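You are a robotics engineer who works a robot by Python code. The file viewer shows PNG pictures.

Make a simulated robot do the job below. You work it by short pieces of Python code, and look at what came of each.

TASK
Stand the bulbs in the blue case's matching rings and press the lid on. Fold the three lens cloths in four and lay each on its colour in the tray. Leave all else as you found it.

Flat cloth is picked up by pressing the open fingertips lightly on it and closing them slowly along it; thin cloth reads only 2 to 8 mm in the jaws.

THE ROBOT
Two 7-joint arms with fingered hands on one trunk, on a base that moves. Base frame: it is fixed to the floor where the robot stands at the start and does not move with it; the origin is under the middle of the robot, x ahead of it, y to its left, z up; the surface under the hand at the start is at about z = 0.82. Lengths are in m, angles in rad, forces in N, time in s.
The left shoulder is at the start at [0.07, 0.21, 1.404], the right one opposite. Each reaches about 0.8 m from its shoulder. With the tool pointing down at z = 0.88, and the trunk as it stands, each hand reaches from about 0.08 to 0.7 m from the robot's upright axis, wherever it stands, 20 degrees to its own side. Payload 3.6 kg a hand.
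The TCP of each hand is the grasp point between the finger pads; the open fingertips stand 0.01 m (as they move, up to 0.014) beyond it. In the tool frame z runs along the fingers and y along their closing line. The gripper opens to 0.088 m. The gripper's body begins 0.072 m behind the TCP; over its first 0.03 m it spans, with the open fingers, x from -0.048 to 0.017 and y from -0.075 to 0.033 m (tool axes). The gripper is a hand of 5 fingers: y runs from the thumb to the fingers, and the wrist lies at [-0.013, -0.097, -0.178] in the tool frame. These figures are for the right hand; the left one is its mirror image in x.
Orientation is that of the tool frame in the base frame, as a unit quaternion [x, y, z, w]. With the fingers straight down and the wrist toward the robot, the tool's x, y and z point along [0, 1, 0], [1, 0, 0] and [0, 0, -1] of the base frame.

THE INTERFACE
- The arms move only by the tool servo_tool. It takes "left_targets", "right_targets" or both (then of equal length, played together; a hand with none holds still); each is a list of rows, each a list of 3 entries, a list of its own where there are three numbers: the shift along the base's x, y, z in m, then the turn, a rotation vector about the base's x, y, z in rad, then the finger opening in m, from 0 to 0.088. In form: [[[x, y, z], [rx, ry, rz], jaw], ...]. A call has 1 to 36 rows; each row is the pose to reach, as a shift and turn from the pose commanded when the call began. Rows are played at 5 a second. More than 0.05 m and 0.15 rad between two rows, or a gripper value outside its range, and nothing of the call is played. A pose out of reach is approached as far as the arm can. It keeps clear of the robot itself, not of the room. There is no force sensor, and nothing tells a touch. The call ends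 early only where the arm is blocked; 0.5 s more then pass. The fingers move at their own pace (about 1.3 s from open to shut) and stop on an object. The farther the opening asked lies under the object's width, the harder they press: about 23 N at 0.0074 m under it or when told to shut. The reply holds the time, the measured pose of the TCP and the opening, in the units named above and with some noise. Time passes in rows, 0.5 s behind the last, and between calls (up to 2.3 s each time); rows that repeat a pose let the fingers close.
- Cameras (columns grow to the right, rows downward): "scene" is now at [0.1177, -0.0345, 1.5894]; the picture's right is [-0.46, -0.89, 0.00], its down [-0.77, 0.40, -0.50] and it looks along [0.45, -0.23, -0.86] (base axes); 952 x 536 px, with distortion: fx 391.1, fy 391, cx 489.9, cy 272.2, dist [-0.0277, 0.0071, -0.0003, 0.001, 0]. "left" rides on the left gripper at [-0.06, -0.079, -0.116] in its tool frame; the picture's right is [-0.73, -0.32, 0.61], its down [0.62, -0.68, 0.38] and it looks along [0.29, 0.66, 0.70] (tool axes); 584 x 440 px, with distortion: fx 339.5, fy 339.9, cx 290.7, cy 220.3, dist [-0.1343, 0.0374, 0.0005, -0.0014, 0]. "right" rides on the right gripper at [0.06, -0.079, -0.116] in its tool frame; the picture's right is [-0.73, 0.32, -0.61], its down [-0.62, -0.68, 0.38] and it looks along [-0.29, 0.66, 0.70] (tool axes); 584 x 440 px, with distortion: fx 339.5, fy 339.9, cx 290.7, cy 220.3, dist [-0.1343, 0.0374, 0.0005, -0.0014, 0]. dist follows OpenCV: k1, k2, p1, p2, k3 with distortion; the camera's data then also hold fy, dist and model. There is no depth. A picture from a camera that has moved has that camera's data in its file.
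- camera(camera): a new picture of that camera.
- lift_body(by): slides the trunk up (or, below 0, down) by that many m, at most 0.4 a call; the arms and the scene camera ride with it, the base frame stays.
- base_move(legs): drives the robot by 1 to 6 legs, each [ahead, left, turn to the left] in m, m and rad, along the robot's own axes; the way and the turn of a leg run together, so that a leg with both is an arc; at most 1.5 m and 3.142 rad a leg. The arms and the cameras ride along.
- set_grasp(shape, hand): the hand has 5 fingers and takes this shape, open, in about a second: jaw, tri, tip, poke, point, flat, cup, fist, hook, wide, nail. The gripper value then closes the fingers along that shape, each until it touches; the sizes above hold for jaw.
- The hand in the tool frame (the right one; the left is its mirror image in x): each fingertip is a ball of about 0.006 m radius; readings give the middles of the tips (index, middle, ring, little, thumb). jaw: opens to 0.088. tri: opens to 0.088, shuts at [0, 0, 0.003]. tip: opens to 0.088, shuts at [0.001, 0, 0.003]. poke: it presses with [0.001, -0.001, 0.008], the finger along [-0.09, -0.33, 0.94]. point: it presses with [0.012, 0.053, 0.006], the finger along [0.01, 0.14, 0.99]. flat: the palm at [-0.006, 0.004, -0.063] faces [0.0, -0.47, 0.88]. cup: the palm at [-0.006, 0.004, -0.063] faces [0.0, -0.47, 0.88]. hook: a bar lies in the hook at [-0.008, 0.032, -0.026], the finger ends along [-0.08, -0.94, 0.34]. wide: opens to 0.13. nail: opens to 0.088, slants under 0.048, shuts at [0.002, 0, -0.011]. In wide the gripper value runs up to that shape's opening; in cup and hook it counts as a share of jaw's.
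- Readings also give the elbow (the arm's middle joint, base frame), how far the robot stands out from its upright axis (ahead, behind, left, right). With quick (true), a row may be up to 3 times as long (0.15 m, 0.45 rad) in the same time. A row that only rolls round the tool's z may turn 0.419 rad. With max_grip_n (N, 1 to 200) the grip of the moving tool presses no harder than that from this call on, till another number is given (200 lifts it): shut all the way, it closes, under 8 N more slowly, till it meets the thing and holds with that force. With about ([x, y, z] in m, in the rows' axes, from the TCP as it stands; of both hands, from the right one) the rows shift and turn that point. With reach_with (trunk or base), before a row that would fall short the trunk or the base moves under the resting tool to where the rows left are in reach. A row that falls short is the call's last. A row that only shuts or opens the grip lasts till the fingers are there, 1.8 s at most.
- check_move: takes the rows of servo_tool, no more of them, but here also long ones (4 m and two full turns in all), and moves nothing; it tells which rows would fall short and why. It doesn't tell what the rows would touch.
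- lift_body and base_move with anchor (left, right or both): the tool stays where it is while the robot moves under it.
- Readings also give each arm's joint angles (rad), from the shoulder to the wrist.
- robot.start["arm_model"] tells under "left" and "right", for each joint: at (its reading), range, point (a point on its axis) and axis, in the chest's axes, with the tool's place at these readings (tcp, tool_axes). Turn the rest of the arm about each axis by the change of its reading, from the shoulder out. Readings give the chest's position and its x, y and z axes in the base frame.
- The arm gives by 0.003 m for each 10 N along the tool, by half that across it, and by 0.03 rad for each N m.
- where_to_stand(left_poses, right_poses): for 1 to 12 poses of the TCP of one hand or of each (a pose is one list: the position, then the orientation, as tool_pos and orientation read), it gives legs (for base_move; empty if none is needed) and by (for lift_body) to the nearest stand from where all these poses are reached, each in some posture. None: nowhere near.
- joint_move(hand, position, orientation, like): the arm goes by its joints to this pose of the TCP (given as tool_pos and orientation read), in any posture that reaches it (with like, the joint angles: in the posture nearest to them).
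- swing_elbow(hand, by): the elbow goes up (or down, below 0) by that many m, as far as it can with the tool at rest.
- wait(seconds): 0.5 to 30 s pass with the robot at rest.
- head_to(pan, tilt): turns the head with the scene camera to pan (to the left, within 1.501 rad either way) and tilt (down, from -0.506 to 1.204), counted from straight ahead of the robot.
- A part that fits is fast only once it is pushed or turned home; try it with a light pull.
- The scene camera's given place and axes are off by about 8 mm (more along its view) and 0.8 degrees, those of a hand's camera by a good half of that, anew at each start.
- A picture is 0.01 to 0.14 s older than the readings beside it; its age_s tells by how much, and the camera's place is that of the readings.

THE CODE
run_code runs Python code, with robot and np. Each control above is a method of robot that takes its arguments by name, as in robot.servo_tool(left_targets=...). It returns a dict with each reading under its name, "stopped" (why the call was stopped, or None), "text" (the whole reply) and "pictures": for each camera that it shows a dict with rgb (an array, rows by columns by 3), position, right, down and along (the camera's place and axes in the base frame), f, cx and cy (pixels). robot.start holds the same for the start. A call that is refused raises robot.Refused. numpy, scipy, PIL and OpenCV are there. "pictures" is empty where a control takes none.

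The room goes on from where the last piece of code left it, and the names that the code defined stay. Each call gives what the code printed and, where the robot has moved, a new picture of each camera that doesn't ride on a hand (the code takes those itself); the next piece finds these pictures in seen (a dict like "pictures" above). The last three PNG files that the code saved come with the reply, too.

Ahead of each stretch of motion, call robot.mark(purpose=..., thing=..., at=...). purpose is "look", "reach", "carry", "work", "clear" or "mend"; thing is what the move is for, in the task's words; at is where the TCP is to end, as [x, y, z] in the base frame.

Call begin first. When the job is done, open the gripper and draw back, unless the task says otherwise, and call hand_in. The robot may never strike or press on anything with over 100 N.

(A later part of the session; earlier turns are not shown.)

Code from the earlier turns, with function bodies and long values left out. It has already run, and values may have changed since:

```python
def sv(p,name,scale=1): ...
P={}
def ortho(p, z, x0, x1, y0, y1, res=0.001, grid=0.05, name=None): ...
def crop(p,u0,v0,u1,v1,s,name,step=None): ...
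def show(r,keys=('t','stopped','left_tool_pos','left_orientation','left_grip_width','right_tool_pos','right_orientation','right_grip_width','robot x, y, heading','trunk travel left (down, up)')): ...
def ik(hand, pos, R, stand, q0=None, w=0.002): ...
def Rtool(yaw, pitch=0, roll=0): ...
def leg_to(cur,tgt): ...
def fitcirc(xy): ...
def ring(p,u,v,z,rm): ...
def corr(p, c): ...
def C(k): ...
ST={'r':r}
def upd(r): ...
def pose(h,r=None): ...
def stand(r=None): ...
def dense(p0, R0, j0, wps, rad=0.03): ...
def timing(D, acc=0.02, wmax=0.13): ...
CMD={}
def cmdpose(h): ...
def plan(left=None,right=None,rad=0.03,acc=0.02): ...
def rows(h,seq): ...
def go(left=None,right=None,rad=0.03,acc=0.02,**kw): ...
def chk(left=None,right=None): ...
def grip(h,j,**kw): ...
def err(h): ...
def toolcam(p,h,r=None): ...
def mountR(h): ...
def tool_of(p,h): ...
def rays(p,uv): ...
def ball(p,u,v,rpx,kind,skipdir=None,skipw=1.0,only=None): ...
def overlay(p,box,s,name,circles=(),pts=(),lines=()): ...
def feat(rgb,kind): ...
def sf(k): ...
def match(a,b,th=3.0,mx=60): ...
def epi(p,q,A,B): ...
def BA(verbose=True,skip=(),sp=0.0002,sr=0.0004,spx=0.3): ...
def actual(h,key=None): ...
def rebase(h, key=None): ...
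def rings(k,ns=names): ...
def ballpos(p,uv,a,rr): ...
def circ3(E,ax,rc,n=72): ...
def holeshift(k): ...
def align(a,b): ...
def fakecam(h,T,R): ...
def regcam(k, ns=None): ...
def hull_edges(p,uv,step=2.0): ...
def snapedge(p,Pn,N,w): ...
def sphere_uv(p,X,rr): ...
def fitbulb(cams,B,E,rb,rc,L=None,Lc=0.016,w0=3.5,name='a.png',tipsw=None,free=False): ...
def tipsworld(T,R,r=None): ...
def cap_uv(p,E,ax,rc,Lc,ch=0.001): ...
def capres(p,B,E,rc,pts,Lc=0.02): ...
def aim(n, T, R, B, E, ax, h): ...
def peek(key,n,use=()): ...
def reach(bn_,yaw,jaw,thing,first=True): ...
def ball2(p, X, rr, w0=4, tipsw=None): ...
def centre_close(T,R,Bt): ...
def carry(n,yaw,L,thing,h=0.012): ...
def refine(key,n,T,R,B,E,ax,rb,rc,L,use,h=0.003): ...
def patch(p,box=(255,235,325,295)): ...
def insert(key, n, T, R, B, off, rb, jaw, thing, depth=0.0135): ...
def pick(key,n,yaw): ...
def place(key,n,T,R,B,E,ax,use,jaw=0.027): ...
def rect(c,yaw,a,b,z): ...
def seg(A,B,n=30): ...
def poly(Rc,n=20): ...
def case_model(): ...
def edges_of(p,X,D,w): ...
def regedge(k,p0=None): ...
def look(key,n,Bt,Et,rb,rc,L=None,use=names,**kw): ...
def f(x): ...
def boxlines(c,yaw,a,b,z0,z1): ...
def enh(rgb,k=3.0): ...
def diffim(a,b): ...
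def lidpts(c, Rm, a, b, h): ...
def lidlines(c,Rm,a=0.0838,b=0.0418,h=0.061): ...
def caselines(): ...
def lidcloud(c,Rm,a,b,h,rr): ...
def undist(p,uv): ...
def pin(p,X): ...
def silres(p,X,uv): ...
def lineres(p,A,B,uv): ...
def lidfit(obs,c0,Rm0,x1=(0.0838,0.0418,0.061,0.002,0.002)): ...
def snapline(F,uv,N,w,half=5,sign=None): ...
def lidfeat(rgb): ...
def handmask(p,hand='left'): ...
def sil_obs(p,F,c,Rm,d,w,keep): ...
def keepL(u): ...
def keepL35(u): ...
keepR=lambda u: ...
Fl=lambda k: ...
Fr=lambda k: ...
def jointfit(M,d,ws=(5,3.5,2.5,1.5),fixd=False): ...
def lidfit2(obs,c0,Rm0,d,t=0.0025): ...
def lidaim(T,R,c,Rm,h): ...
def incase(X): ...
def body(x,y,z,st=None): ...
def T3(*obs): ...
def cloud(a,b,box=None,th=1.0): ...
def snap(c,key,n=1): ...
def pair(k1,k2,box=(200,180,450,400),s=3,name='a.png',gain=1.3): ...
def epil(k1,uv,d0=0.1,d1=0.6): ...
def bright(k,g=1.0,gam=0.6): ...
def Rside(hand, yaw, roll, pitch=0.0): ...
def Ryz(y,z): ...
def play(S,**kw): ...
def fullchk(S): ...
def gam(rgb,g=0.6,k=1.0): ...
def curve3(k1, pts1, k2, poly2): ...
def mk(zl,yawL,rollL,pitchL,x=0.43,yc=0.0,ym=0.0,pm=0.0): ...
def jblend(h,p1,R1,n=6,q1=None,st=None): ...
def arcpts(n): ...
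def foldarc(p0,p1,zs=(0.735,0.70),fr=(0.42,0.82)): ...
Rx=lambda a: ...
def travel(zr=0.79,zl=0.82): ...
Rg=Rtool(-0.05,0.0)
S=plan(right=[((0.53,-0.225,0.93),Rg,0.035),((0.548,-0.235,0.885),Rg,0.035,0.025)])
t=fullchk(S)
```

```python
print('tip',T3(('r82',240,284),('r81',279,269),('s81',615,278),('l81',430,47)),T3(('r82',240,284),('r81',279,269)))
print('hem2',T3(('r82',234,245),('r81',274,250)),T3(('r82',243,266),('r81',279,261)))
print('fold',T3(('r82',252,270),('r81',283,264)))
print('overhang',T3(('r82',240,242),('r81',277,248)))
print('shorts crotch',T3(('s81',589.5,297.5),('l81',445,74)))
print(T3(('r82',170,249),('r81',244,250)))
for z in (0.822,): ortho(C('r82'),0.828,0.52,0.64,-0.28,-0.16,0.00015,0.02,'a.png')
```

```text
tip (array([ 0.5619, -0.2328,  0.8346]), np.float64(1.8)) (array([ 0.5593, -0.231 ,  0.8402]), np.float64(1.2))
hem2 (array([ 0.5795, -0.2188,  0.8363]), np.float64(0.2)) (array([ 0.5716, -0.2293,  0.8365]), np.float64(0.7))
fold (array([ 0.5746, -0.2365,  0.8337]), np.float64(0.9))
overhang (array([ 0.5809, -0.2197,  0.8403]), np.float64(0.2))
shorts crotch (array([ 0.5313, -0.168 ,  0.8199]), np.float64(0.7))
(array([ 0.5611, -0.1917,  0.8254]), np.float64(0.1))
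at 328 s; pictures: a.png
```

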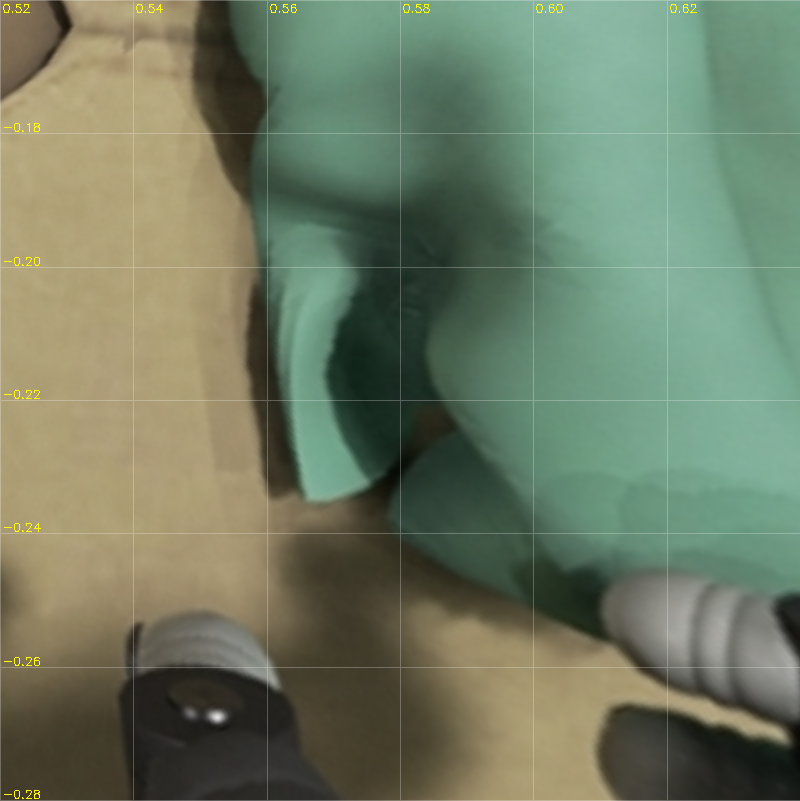

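```python
def scoop(F,R,j,zth):
    # TCP so that the finger pair stands over F (x,y) and the thumb ball's middle is at height zth
    f=R@np.array([0,j/2+0.006,0.003]);t=R@np.array([0,-(j/2+0.0065),0.0025])
    return np.array([F[0]-f[0],F[1]-f[1],zth-t[2]])
Rg=Rtool(0.25,0.4);F=(0.579,-0.217);zth=0.8268
pg=scoop(F,Rg,0.024,zth);print(pg)
r=go(right=[(pg+[-0.006,-0.002,0.022],Rg,0.024,0.02)])
T,Ra=actual('right');e=T-cmdpose('right')[0];print(e)
r=go(right=[(pg-e,Rg,0.024,0.01)]);print(r['right_fingertips'])
print(actual('right','r83')[0]-pg);crop(P['r83'],180,190,360,370,5,'a.png')
```

```text
[ 0.5618 -0.2214  0.8363]
[ 0.0025 -0.0013 -0.0011]
[[0.0066, 0.0181, 0.0031], [-0.0075, 0.0179, 0.0027], [-0.0211, -0.006, -0.0469], [-0.0307, -0.0074, -0.0524], [-0.0005, -0.0186, 0.0025]]
[-0.0022  0.0009  0.0003]
at 332 s; pictures: scene, a.png
```

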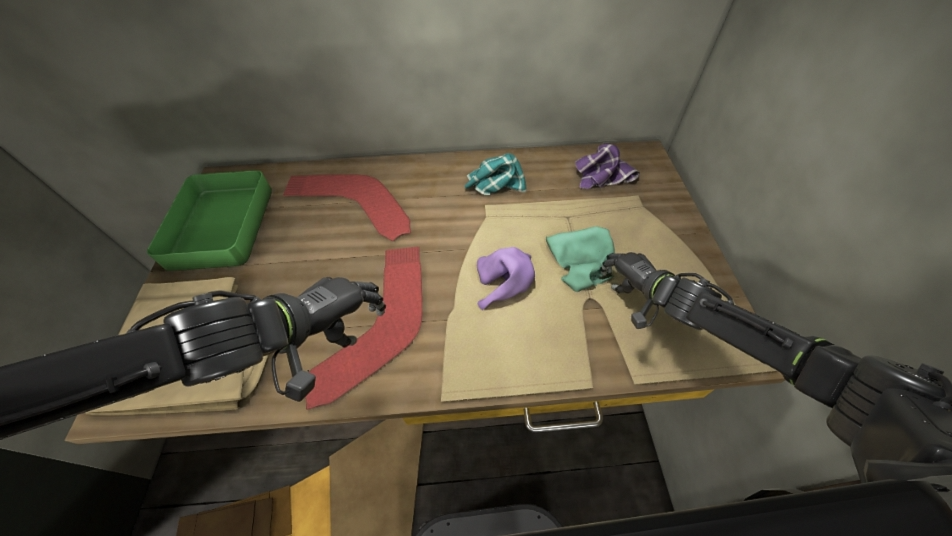

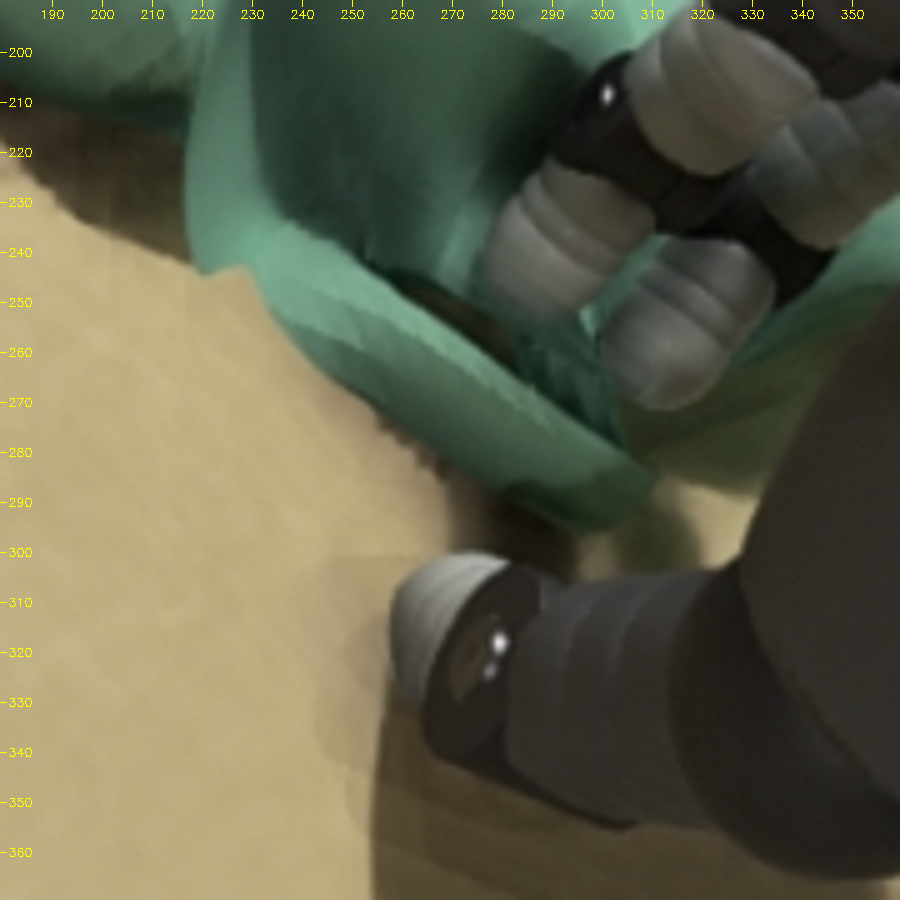

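```python
robot.mark(purpose='work',thing='green lens cloth',at=[0.565,-0.22,0.83])
seq=[]
for j,fx in ((0.018,0.578),(0.012,0.5765),(0.006,0.575),(0.0,0.574),(0.0,0.574)):
    seq.append((scoop((fx,-0.2185),Rg,j,zth+0.0005)-e*np.array([0.3,0.3,1]),Rg,j))
r=play({'right':seq},max_grip_n=12);show(r);print(r['right_fingertips'])
p0=cmdpose('right')[0]
r=go(right=[(p0+[-0.02,-0.005,0.05],Rg,0.0,0.015)]);show(r)
snap('right','r84');snap('left','l84');snap('scene','s84')
crop(P['r84'],150,160,390,400,4,'a.png');crop(gam(P['l84']['rgb'],0.8),335,0,495,130,6,'b.png')
```

```text
{'t': 333.1, 'stopped': None, 'left_tool_pos': [0.4369, 0.2465, 1.0294], 'left_orientation': [0.918, 0.384, 0.036, 0.091], 'left_grip_width': 0.0404, 'right_tool_pos': [0.5668, -0.2212, 0.8347], 'right_orientation': [0.601, 0.775, 0.155, 0.121], 'right_grip_width': 0.0, 'robot x, y, heading': [0.0194, 0.136, -0.083], 'trunk travel left (down, up)': [-0.861, 0.079]}
[[0.0078, 0.0057, 0.0041], [-0.0067, 0.0054, 0.0045], [-0.0211, -0.006, -0.0469], [-0.0307, -0.0074, -0.0524], [-0.0006, -0.0069, 0.0022]]
{'t': 335.2, 'stopped': None, 'left_tool_pos': [0.4371, 0.2462, 1.0294], 'left_orientation': [0.918, 0.384, 0.036, 0.091], 'left_grip_width': 0.0404, 'right_tool_pos': [0.5481, -0.2262, 0.8818], 'right_orientation': [0.601, 0.775, 0.155, 0.121], 'right_grip_width': 0.0, 'robot x, y, heading': [0.0194, 0.136, -0.082], 'trunk travel left (down, up)': [-0.861, 0.079]}
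at 335 s; pictures: scene, a.png, b.png
```

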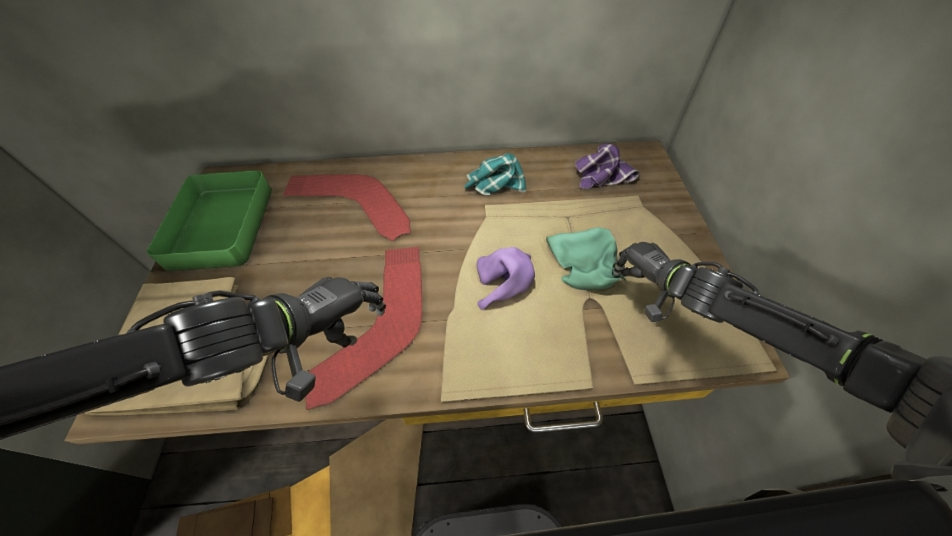

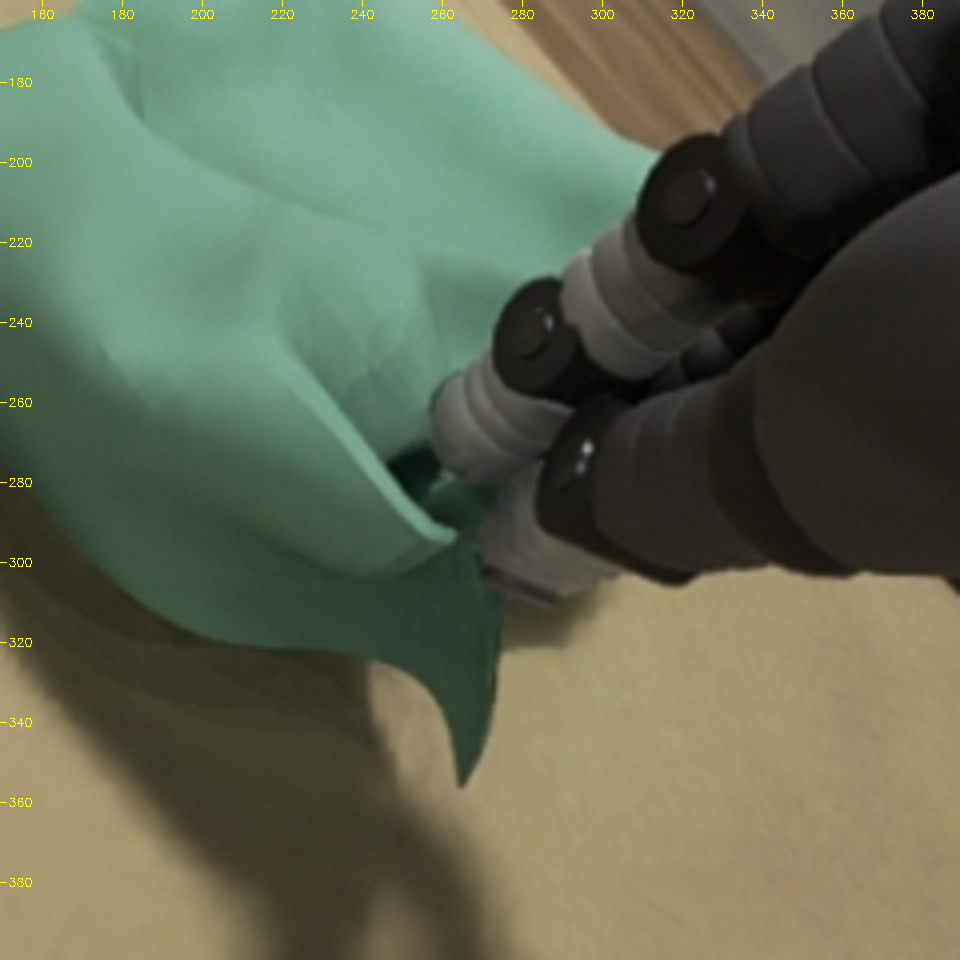

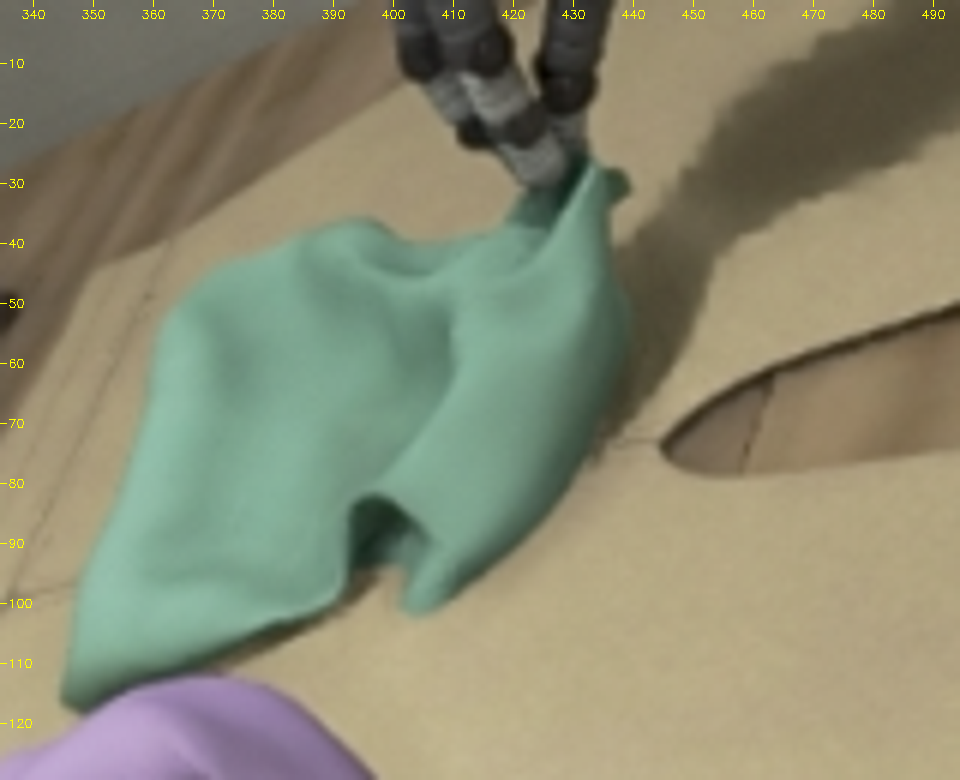

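```python
robot.mark(purpose='work',thing='green lens cloth',at=[0.50,0.06,1.25])
Rh=Rside('right',0.3,0.5)
Rw=Rside('left',-0.1,1.1)
pl,Rl=cmdpose('left')
S=plan(right=[((0.56,-0.19,1.16),Rtool(0.25,0.3,0.1),0.0,0.04),((0.50,0.06,1.25),Rh,0.0,0.035)],left=[((0.45,0.28,1.06),Rside('left',-0.4,0.7),0.04),((0.47,0.28,1.08),Rw,0.04)],rad=0.08,acc=0.012)
t=fullchk(S);print(len(S['left']),t)
if t.startswith('every'):
    r=play(S);show(r);print(r['left_joint angles'],r['right_joint angles'],r['stands out'])
    for c,k in (('scene','s85'),('left','l85'),('right','r85')): snap(c,k)
    crop(gam(P['s85']['rgb'],0.8),390,130,560,350,4,'a.png');crop(gam(P['l85']['rgb'],0.8),300,40,584,400,3,'b.png');crop(gam(P['r85']['rgb'],0.8),150,220,400,440,4,'c.png')
```

```text
18 every row is in reach
{'t': 339.3, 'stopped': None, 'left_tool_pos': [0.4703, 0.2806, 1.0788], 'left_orientation': [0.633, 0.573, -0.387, 0.349], 'left_grip_width': 0.0404, 'right_tool_pos': [0.5011, 0.0576, 1.2492], 'right_orientation': [0.574, 0.781, 0.146, -0.198], 'right_grip_width': 0.0, 'robot x, y, heading': [0.0194, 0.136, -0.082], 'trunk travel left (down, up)': [-0.861, 0.079]}
[0.59, 1.386, -1.115, 2.1, 2.552, -0.131, -0.176] [1.707, 0.85, -1.477, 2.011, 1.531, -0.939, 1.018] [0.539, 0.267, 0.577, 0.485]
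at 340 s; pictures: scene, a.png, b.png, c.png
```

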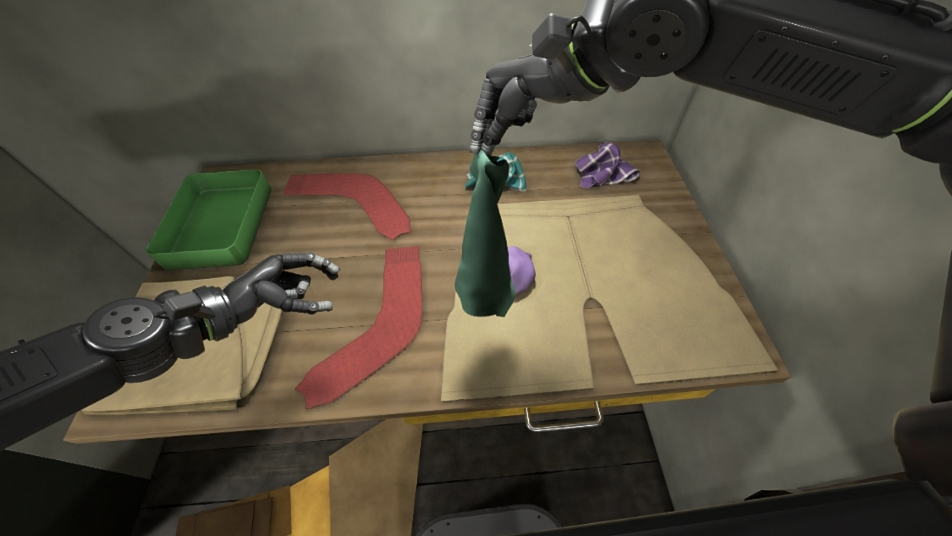

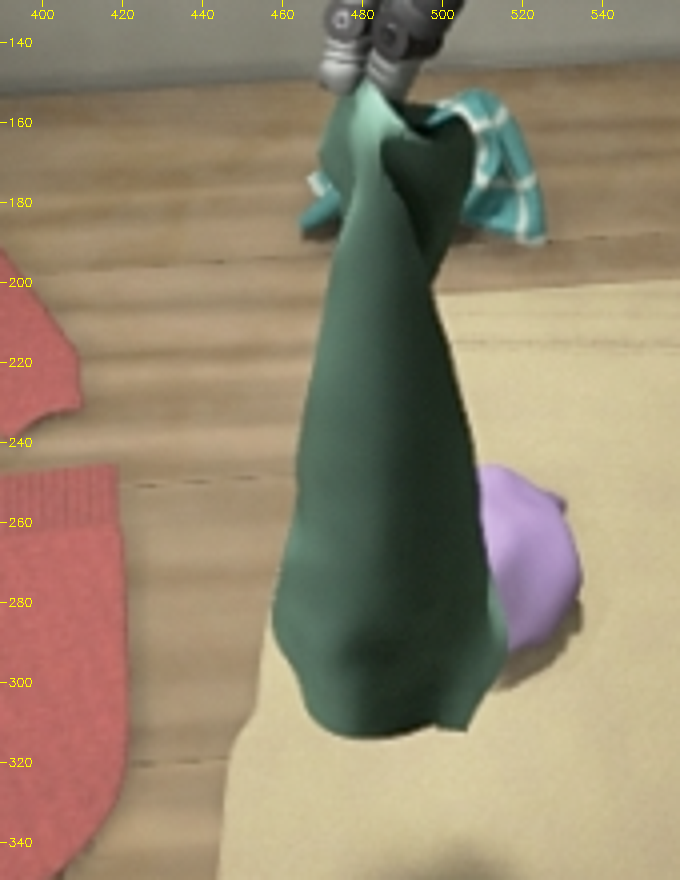

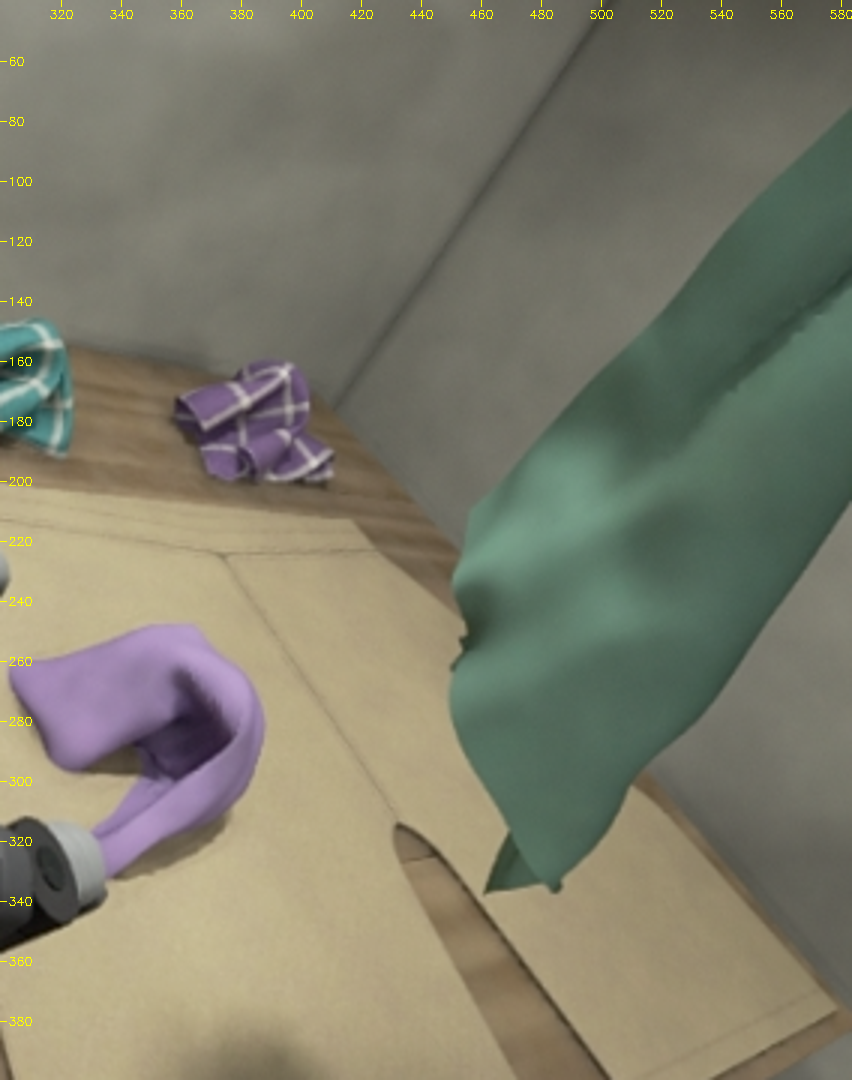

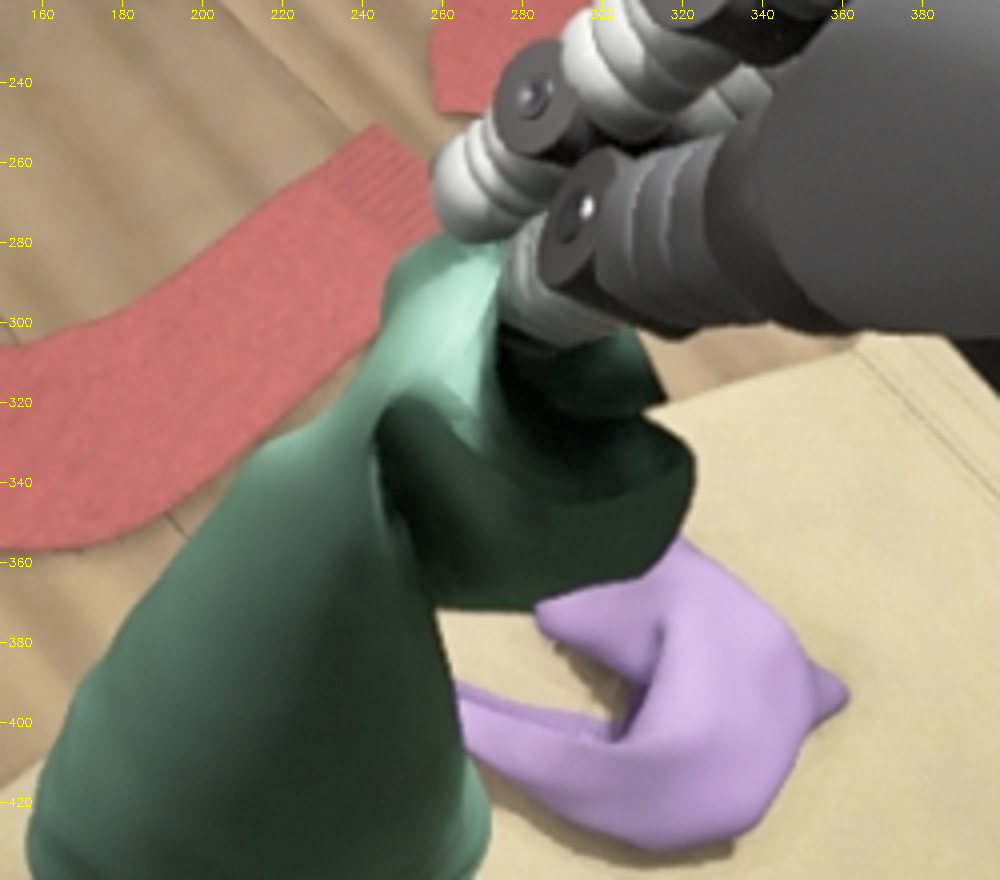

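```python
print('low',T3(('s85',506,312),('l85',462,337)))
crop(gam(P['s85']['rgb'],0.7),445,255,535,325,11,'a.png');crop(gam(P['l85']['rgb'],0.7),430,230,560,350,8,'b.png')
curve3('s85',[(509,305),(513,297),(516,290)],'l85',[(462,337),(470,317),(480,290),(490,260)])
curve3('s85',[(502,311.5),(498,311),(490,313),(480,314),(470,311),(464,298),(458,283)],'l85',[(462,337),(485,335),(500,320),(510,300),(535,275)])
curve3('s85',[(498,311),(490,313),(480,314),(470,311),(464,298),(458,283)],'l85',[(485,335),(470,317),(450,280),(452,262),(451,235),(457,210)])
```

```text
low (array([0.4422, 0.0373, 0.9773]), np.float64(2.7))
(509, 305) [0.4492 0.0313 0.9908] [469. 320.] 0.1
(513, 297) [0.4569 0.0236 0.9999] [473. 308.] 0.1
(516, 290) [0.4634 0.0177 1.0083] [477. 297.] 0.2
(502, 311.5) [0.4277 0.0476 1.0129] [491. 329.] 0.1
(498, 311) [0.4273 0.0538 1.0171] [491. 329.] 0.2
(490, 313) [0.4253 0.0661 1.0188] [488. 332.] 0.1
(480, 314) [0.4236 0.0811 1.0239] [485. 335.] 0.2
(470, 311) [0.4227 0.0952 1.0389] [491. 329.] 0.1
(464, 298) [0.428  0.1013 1.067 ] [508. 304.] 0.2
(458, 283) [0.4315 0.1068 1.0998] [535. 275.] 1.9
(498, 311) [0.4331 0.0524 1.0068] [480. 329.] 0.0
(490, 313) [0.4278 0.0657 1.0144] [483. 332.] 0.1
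(480, 314) [0.4239 0.0811 1.0235] [485. 335.] 0.1
(470, 311) [0.4271 0.0948 1.0313] [481. 330.] 0.1
(464, 298) [0.4474 0.1001 1.0357] [465. 308.] 0.1
(458, 283) [0.4695 0.105  1.0438] [451. 282.] 0.1
at 340 s; pictures: a.png, b.png
```

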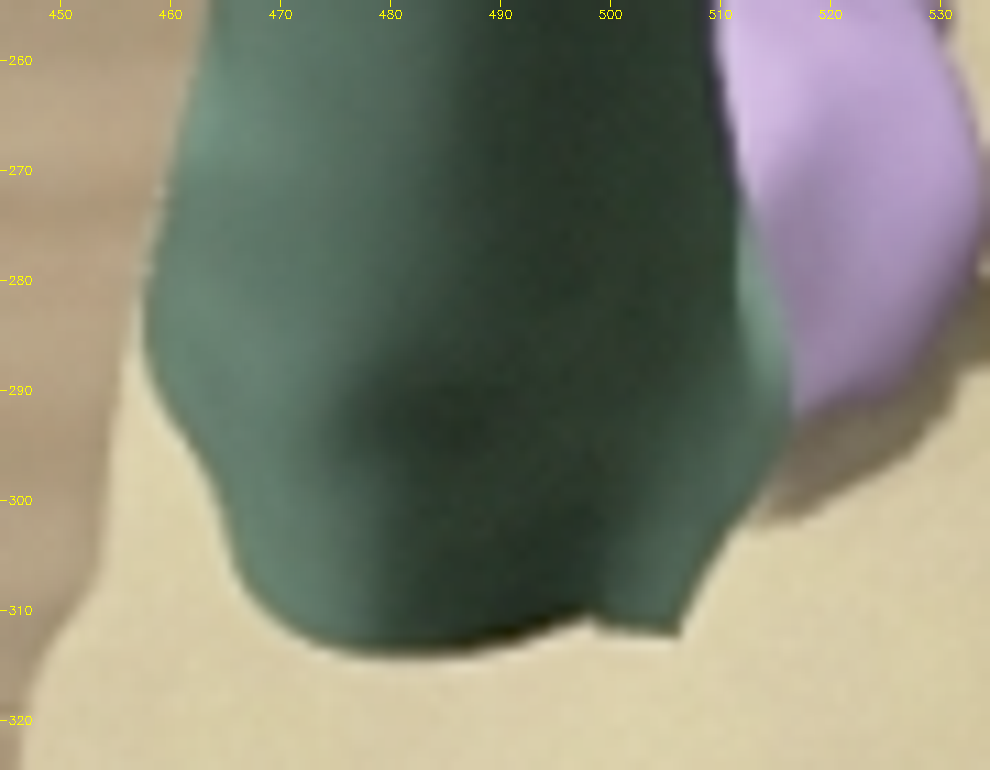

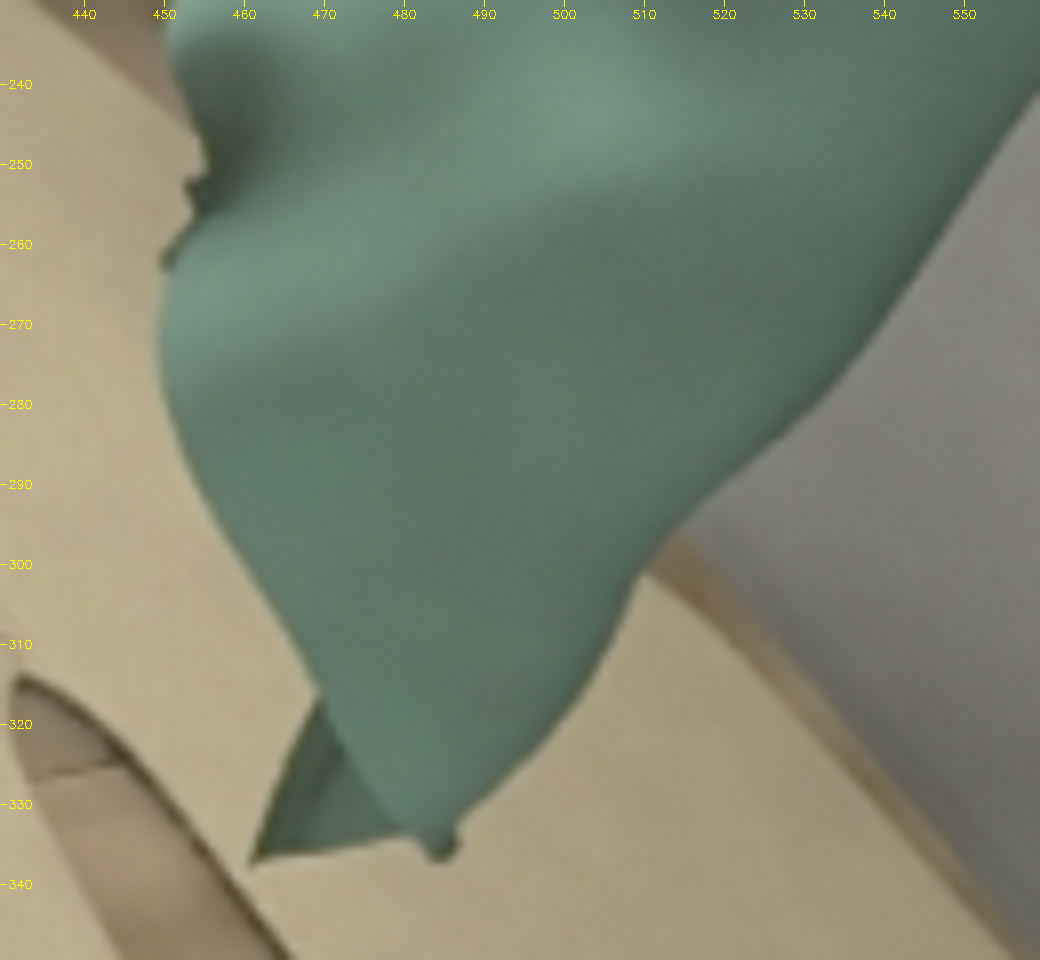

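```python
for c,k in (('scene','s86'),('left','l86')): snap(c,k)
crop(gam(P['s86']['rgb'],0.7),445,255,535,325,11,'a.png');crop(gam(P['l86']['rgb'],0.7),430,230,560,350,8,'b.png')
for yaw,roll in ((0.35,1.75),(0.3,1.55),(0.0,1.7),(0.5,1.55)):
    for q0 in (ST['r']['left_joint angles'],[1.0,0.9,-1.3,2.1,0.5,-0.5,1.8]):
        q,e_,el=ik('left',(0.444,0.036,0.992),Rside('left',yaw,roll),stand(),q0);print(yaw,roll,q.round(2),round(e_,4),el.round(2))
```

```text
0.35 1.75 [ 0.06  0.31 -0.99  1.62  1.23  0.57  0.67] 0.0 [0.15 0.41 1.02]
0.35 1.75 [ 0.06  0.31 -0.99  1.62  1.23  0.57  0.67] 0.0 [0.15 0.41 1.02]
0.3 1.55 [ 0.04  0.35 -0.94  1.77  1.72  0.41  0.1 ] 0.0 [0.14 0.42 1.03]
0.3 1.55 [-0.22  0.07 -0.55  1.77  0.89  0.01  0.61] 0.0 [0.07 0.35 1.02]
0.0 1.7 [-0.13  0.05 -0.41  1.61  2.01 -0.47 -0.36] 0.0 [0.09 0.35 1.02]
0.0 1.7 [ 0.27  0.47 -1.11  1.61  0.89  0.38  1.23] 0.0 [0.2  0.45 1.05]
0.5 1.55 [-0.03  0.25 -0.94  1.76  1.69  0.61  0.01] 0.0 [0.12 0.39 1.02]
0.5 1.55 [-0.25  0.03 -0.63  1.79 -1.57 -0.27  3.  ] 0.0049 [0.05 0.34 1.02]
at 342 s; pictures: a.png, b.png
```

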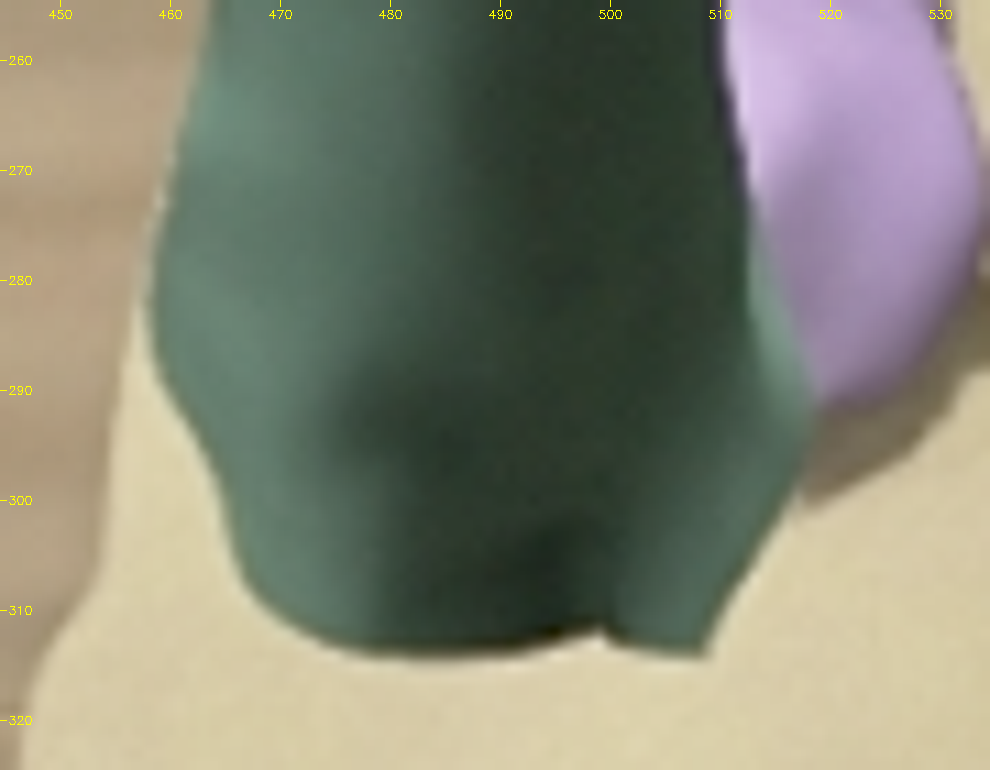

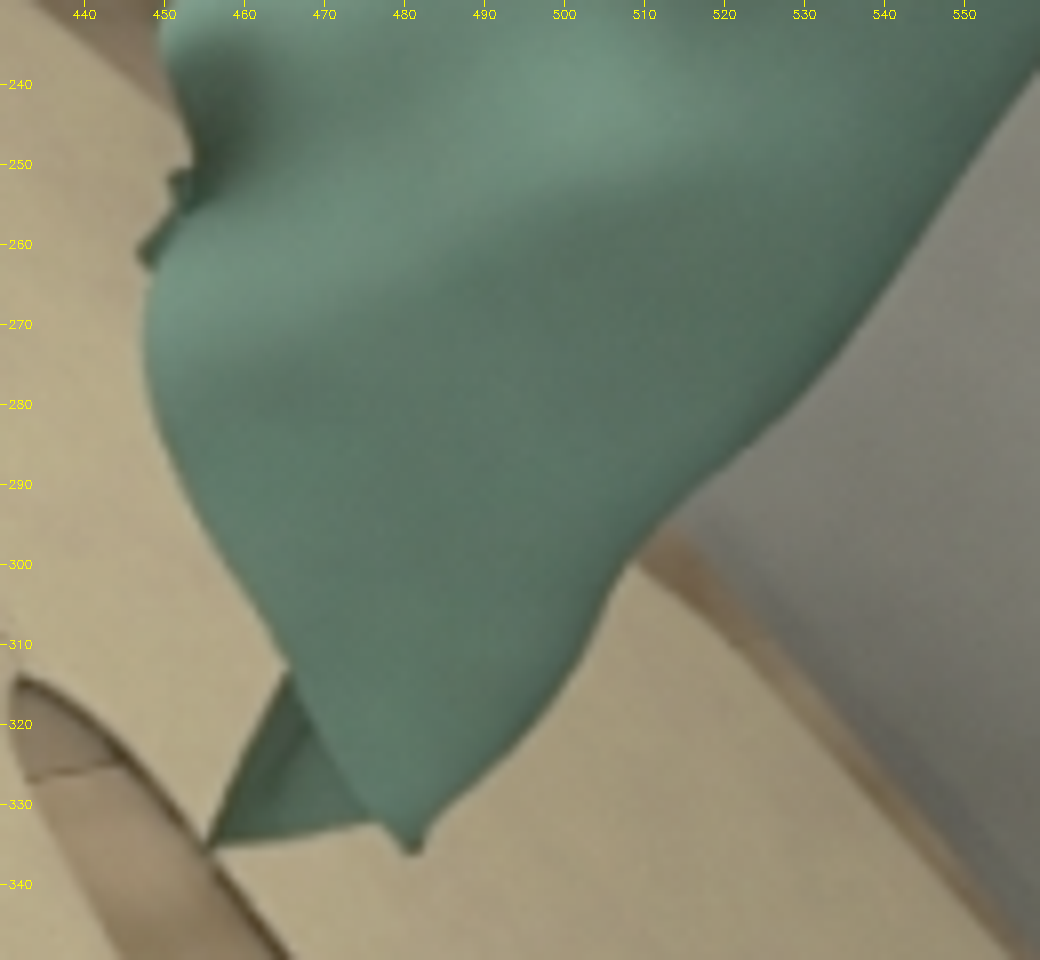

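```python
print('low',T3(('s86',508.5,314),('l86',456,335.5)))
Rb_=Rside('left',0.3,1.65);tg=np.array([0.443,0.036,0.992])
robot.mark(purpose='reach',thing='green lens cloth',at=tg.tolist())
S=plan(left=[(tg-0.11*Rb_[:,2]+[0,0,0.005],Rside('left',0.25,1.55),0.04),(tg-0.04*Rb_[:,2]+[0,0,-0.005],Rb_,0.04,0.025)])
t=fullchk(S);print(len(S['left']),t)
if t.startswith('every'):
    r=play(S);show(r);print(r['left_joint angles'])
    for c,k in (('scene','s87'),('left','l87')): snap(c,k)
    crop(gam(P['s87']['rgb'],0.7),435,265,535,345,10,'a.png');crop(gam(P['l87']['rgb'],0.7),230,160,470,400,4,'b.png');print(tool_of(P['l87'],'left')[0])
```

```text
low (array([0.446 , 0.032 , 0.9675]), np.float64(0.4))
9 every row is in reach
{'t': 344.6, 'stopped': None, 'left_tool_pos': [0.4323, 0.0748, 0.9831], 'left_orientation': [0.402, 0.547, -0.436, 0.591], 'left_grip_width': 0.0403, 'right_tool_pos': [0.5024, 0.0577, 1.2488], 'right_orientation': [0.574, 0.781, 0.146, -0.198], 'right_grip_width': 0.0, 'robot x, y, heading': [0.0194, 0.136, -0.082], 'trunk travel left (down, up)': [-0.861, 0.079]}
[-0.351, -0.031, -0.328, 1.749, 2.176, -0.302, -0.707]
[0.4322 0.0741 0.9838]
at 345 s; pictures: scene, a.png, b.png
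```

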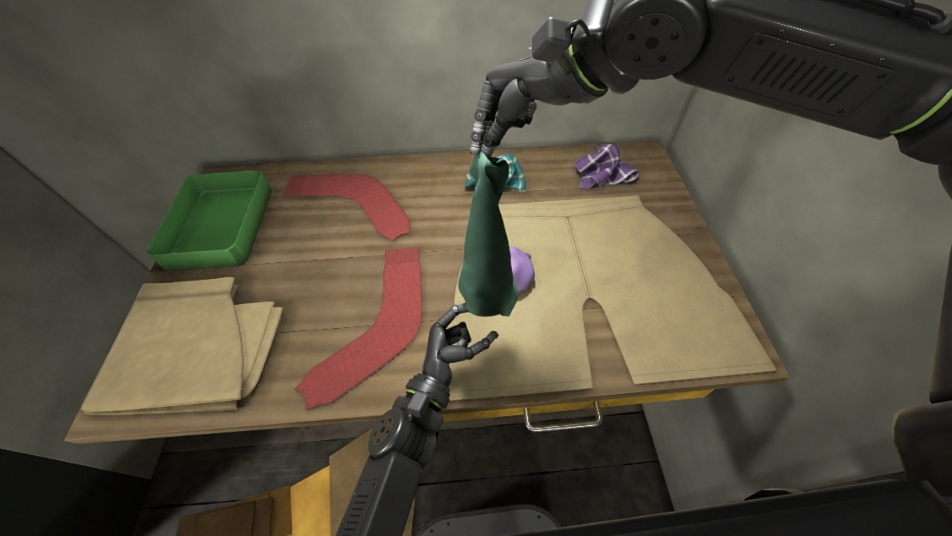

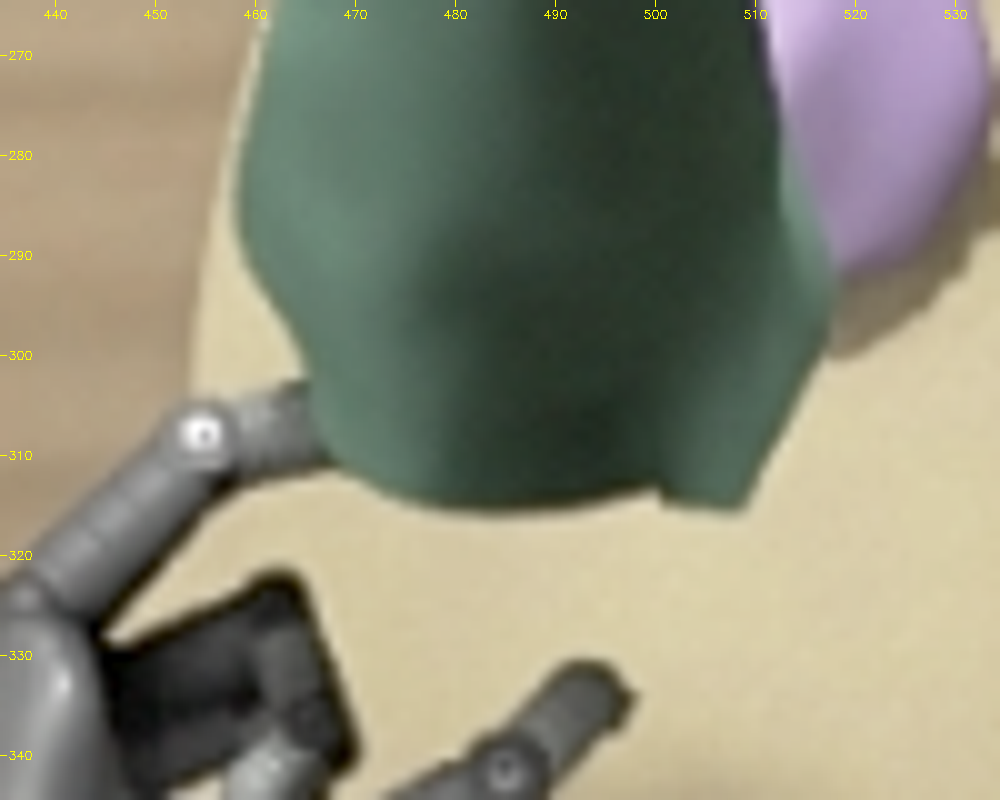

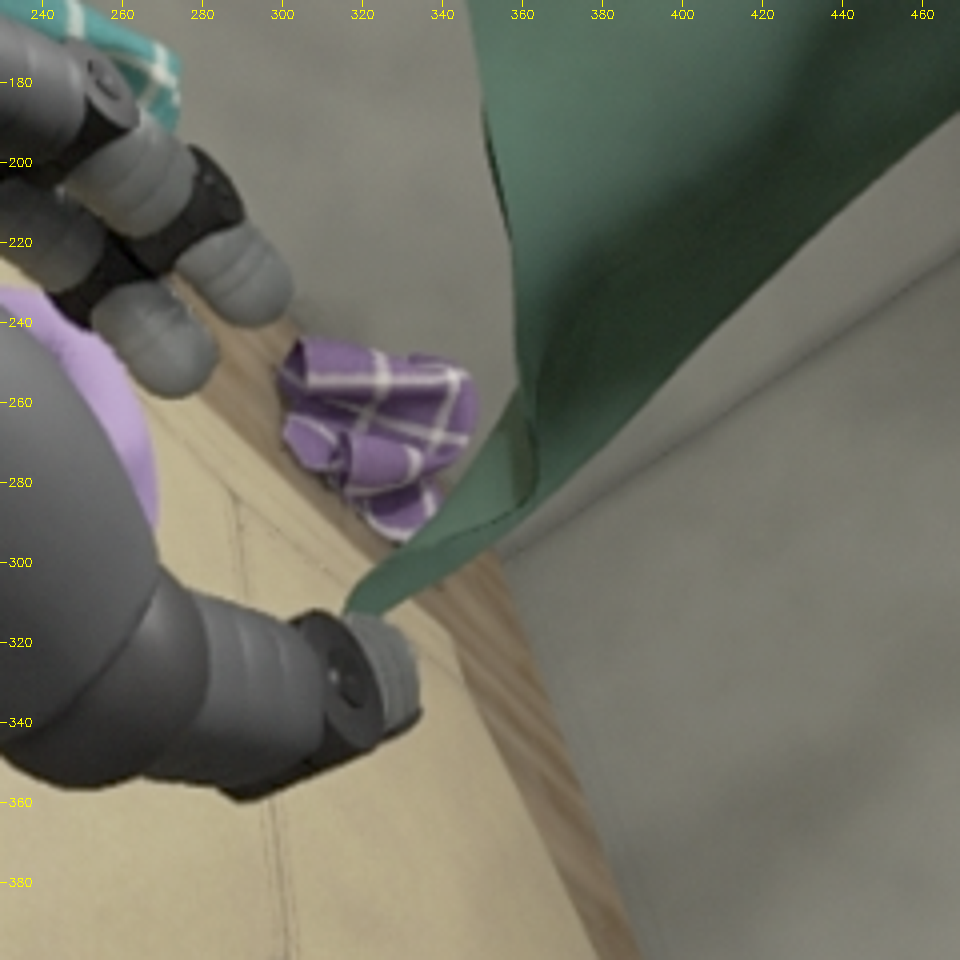

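```python
Rb2=Rside('left',0.42,1.65);tg=np.array([0.4415,0.035,0.987])
S=plan(left=[(tg,Rb2,0.036,0.018)]);t=fullchk(S);print(t)
if t.startswith('every'):
    play(S);snap('left','l88');snap('scene','s88');crop(gam(P['l88']['rgb'],0.7),230,160,470,400,4,'b.png');crop(gam(P['s88']['rgb'],0.7),445,265,545,345,10,'a.png');print(tool_of(P['l88'],'left')[0])
```

```text
every row is in reach
[0.4415 0.0348 0.9883]
at 347 s; pictures: scene, b.png, a.png
```

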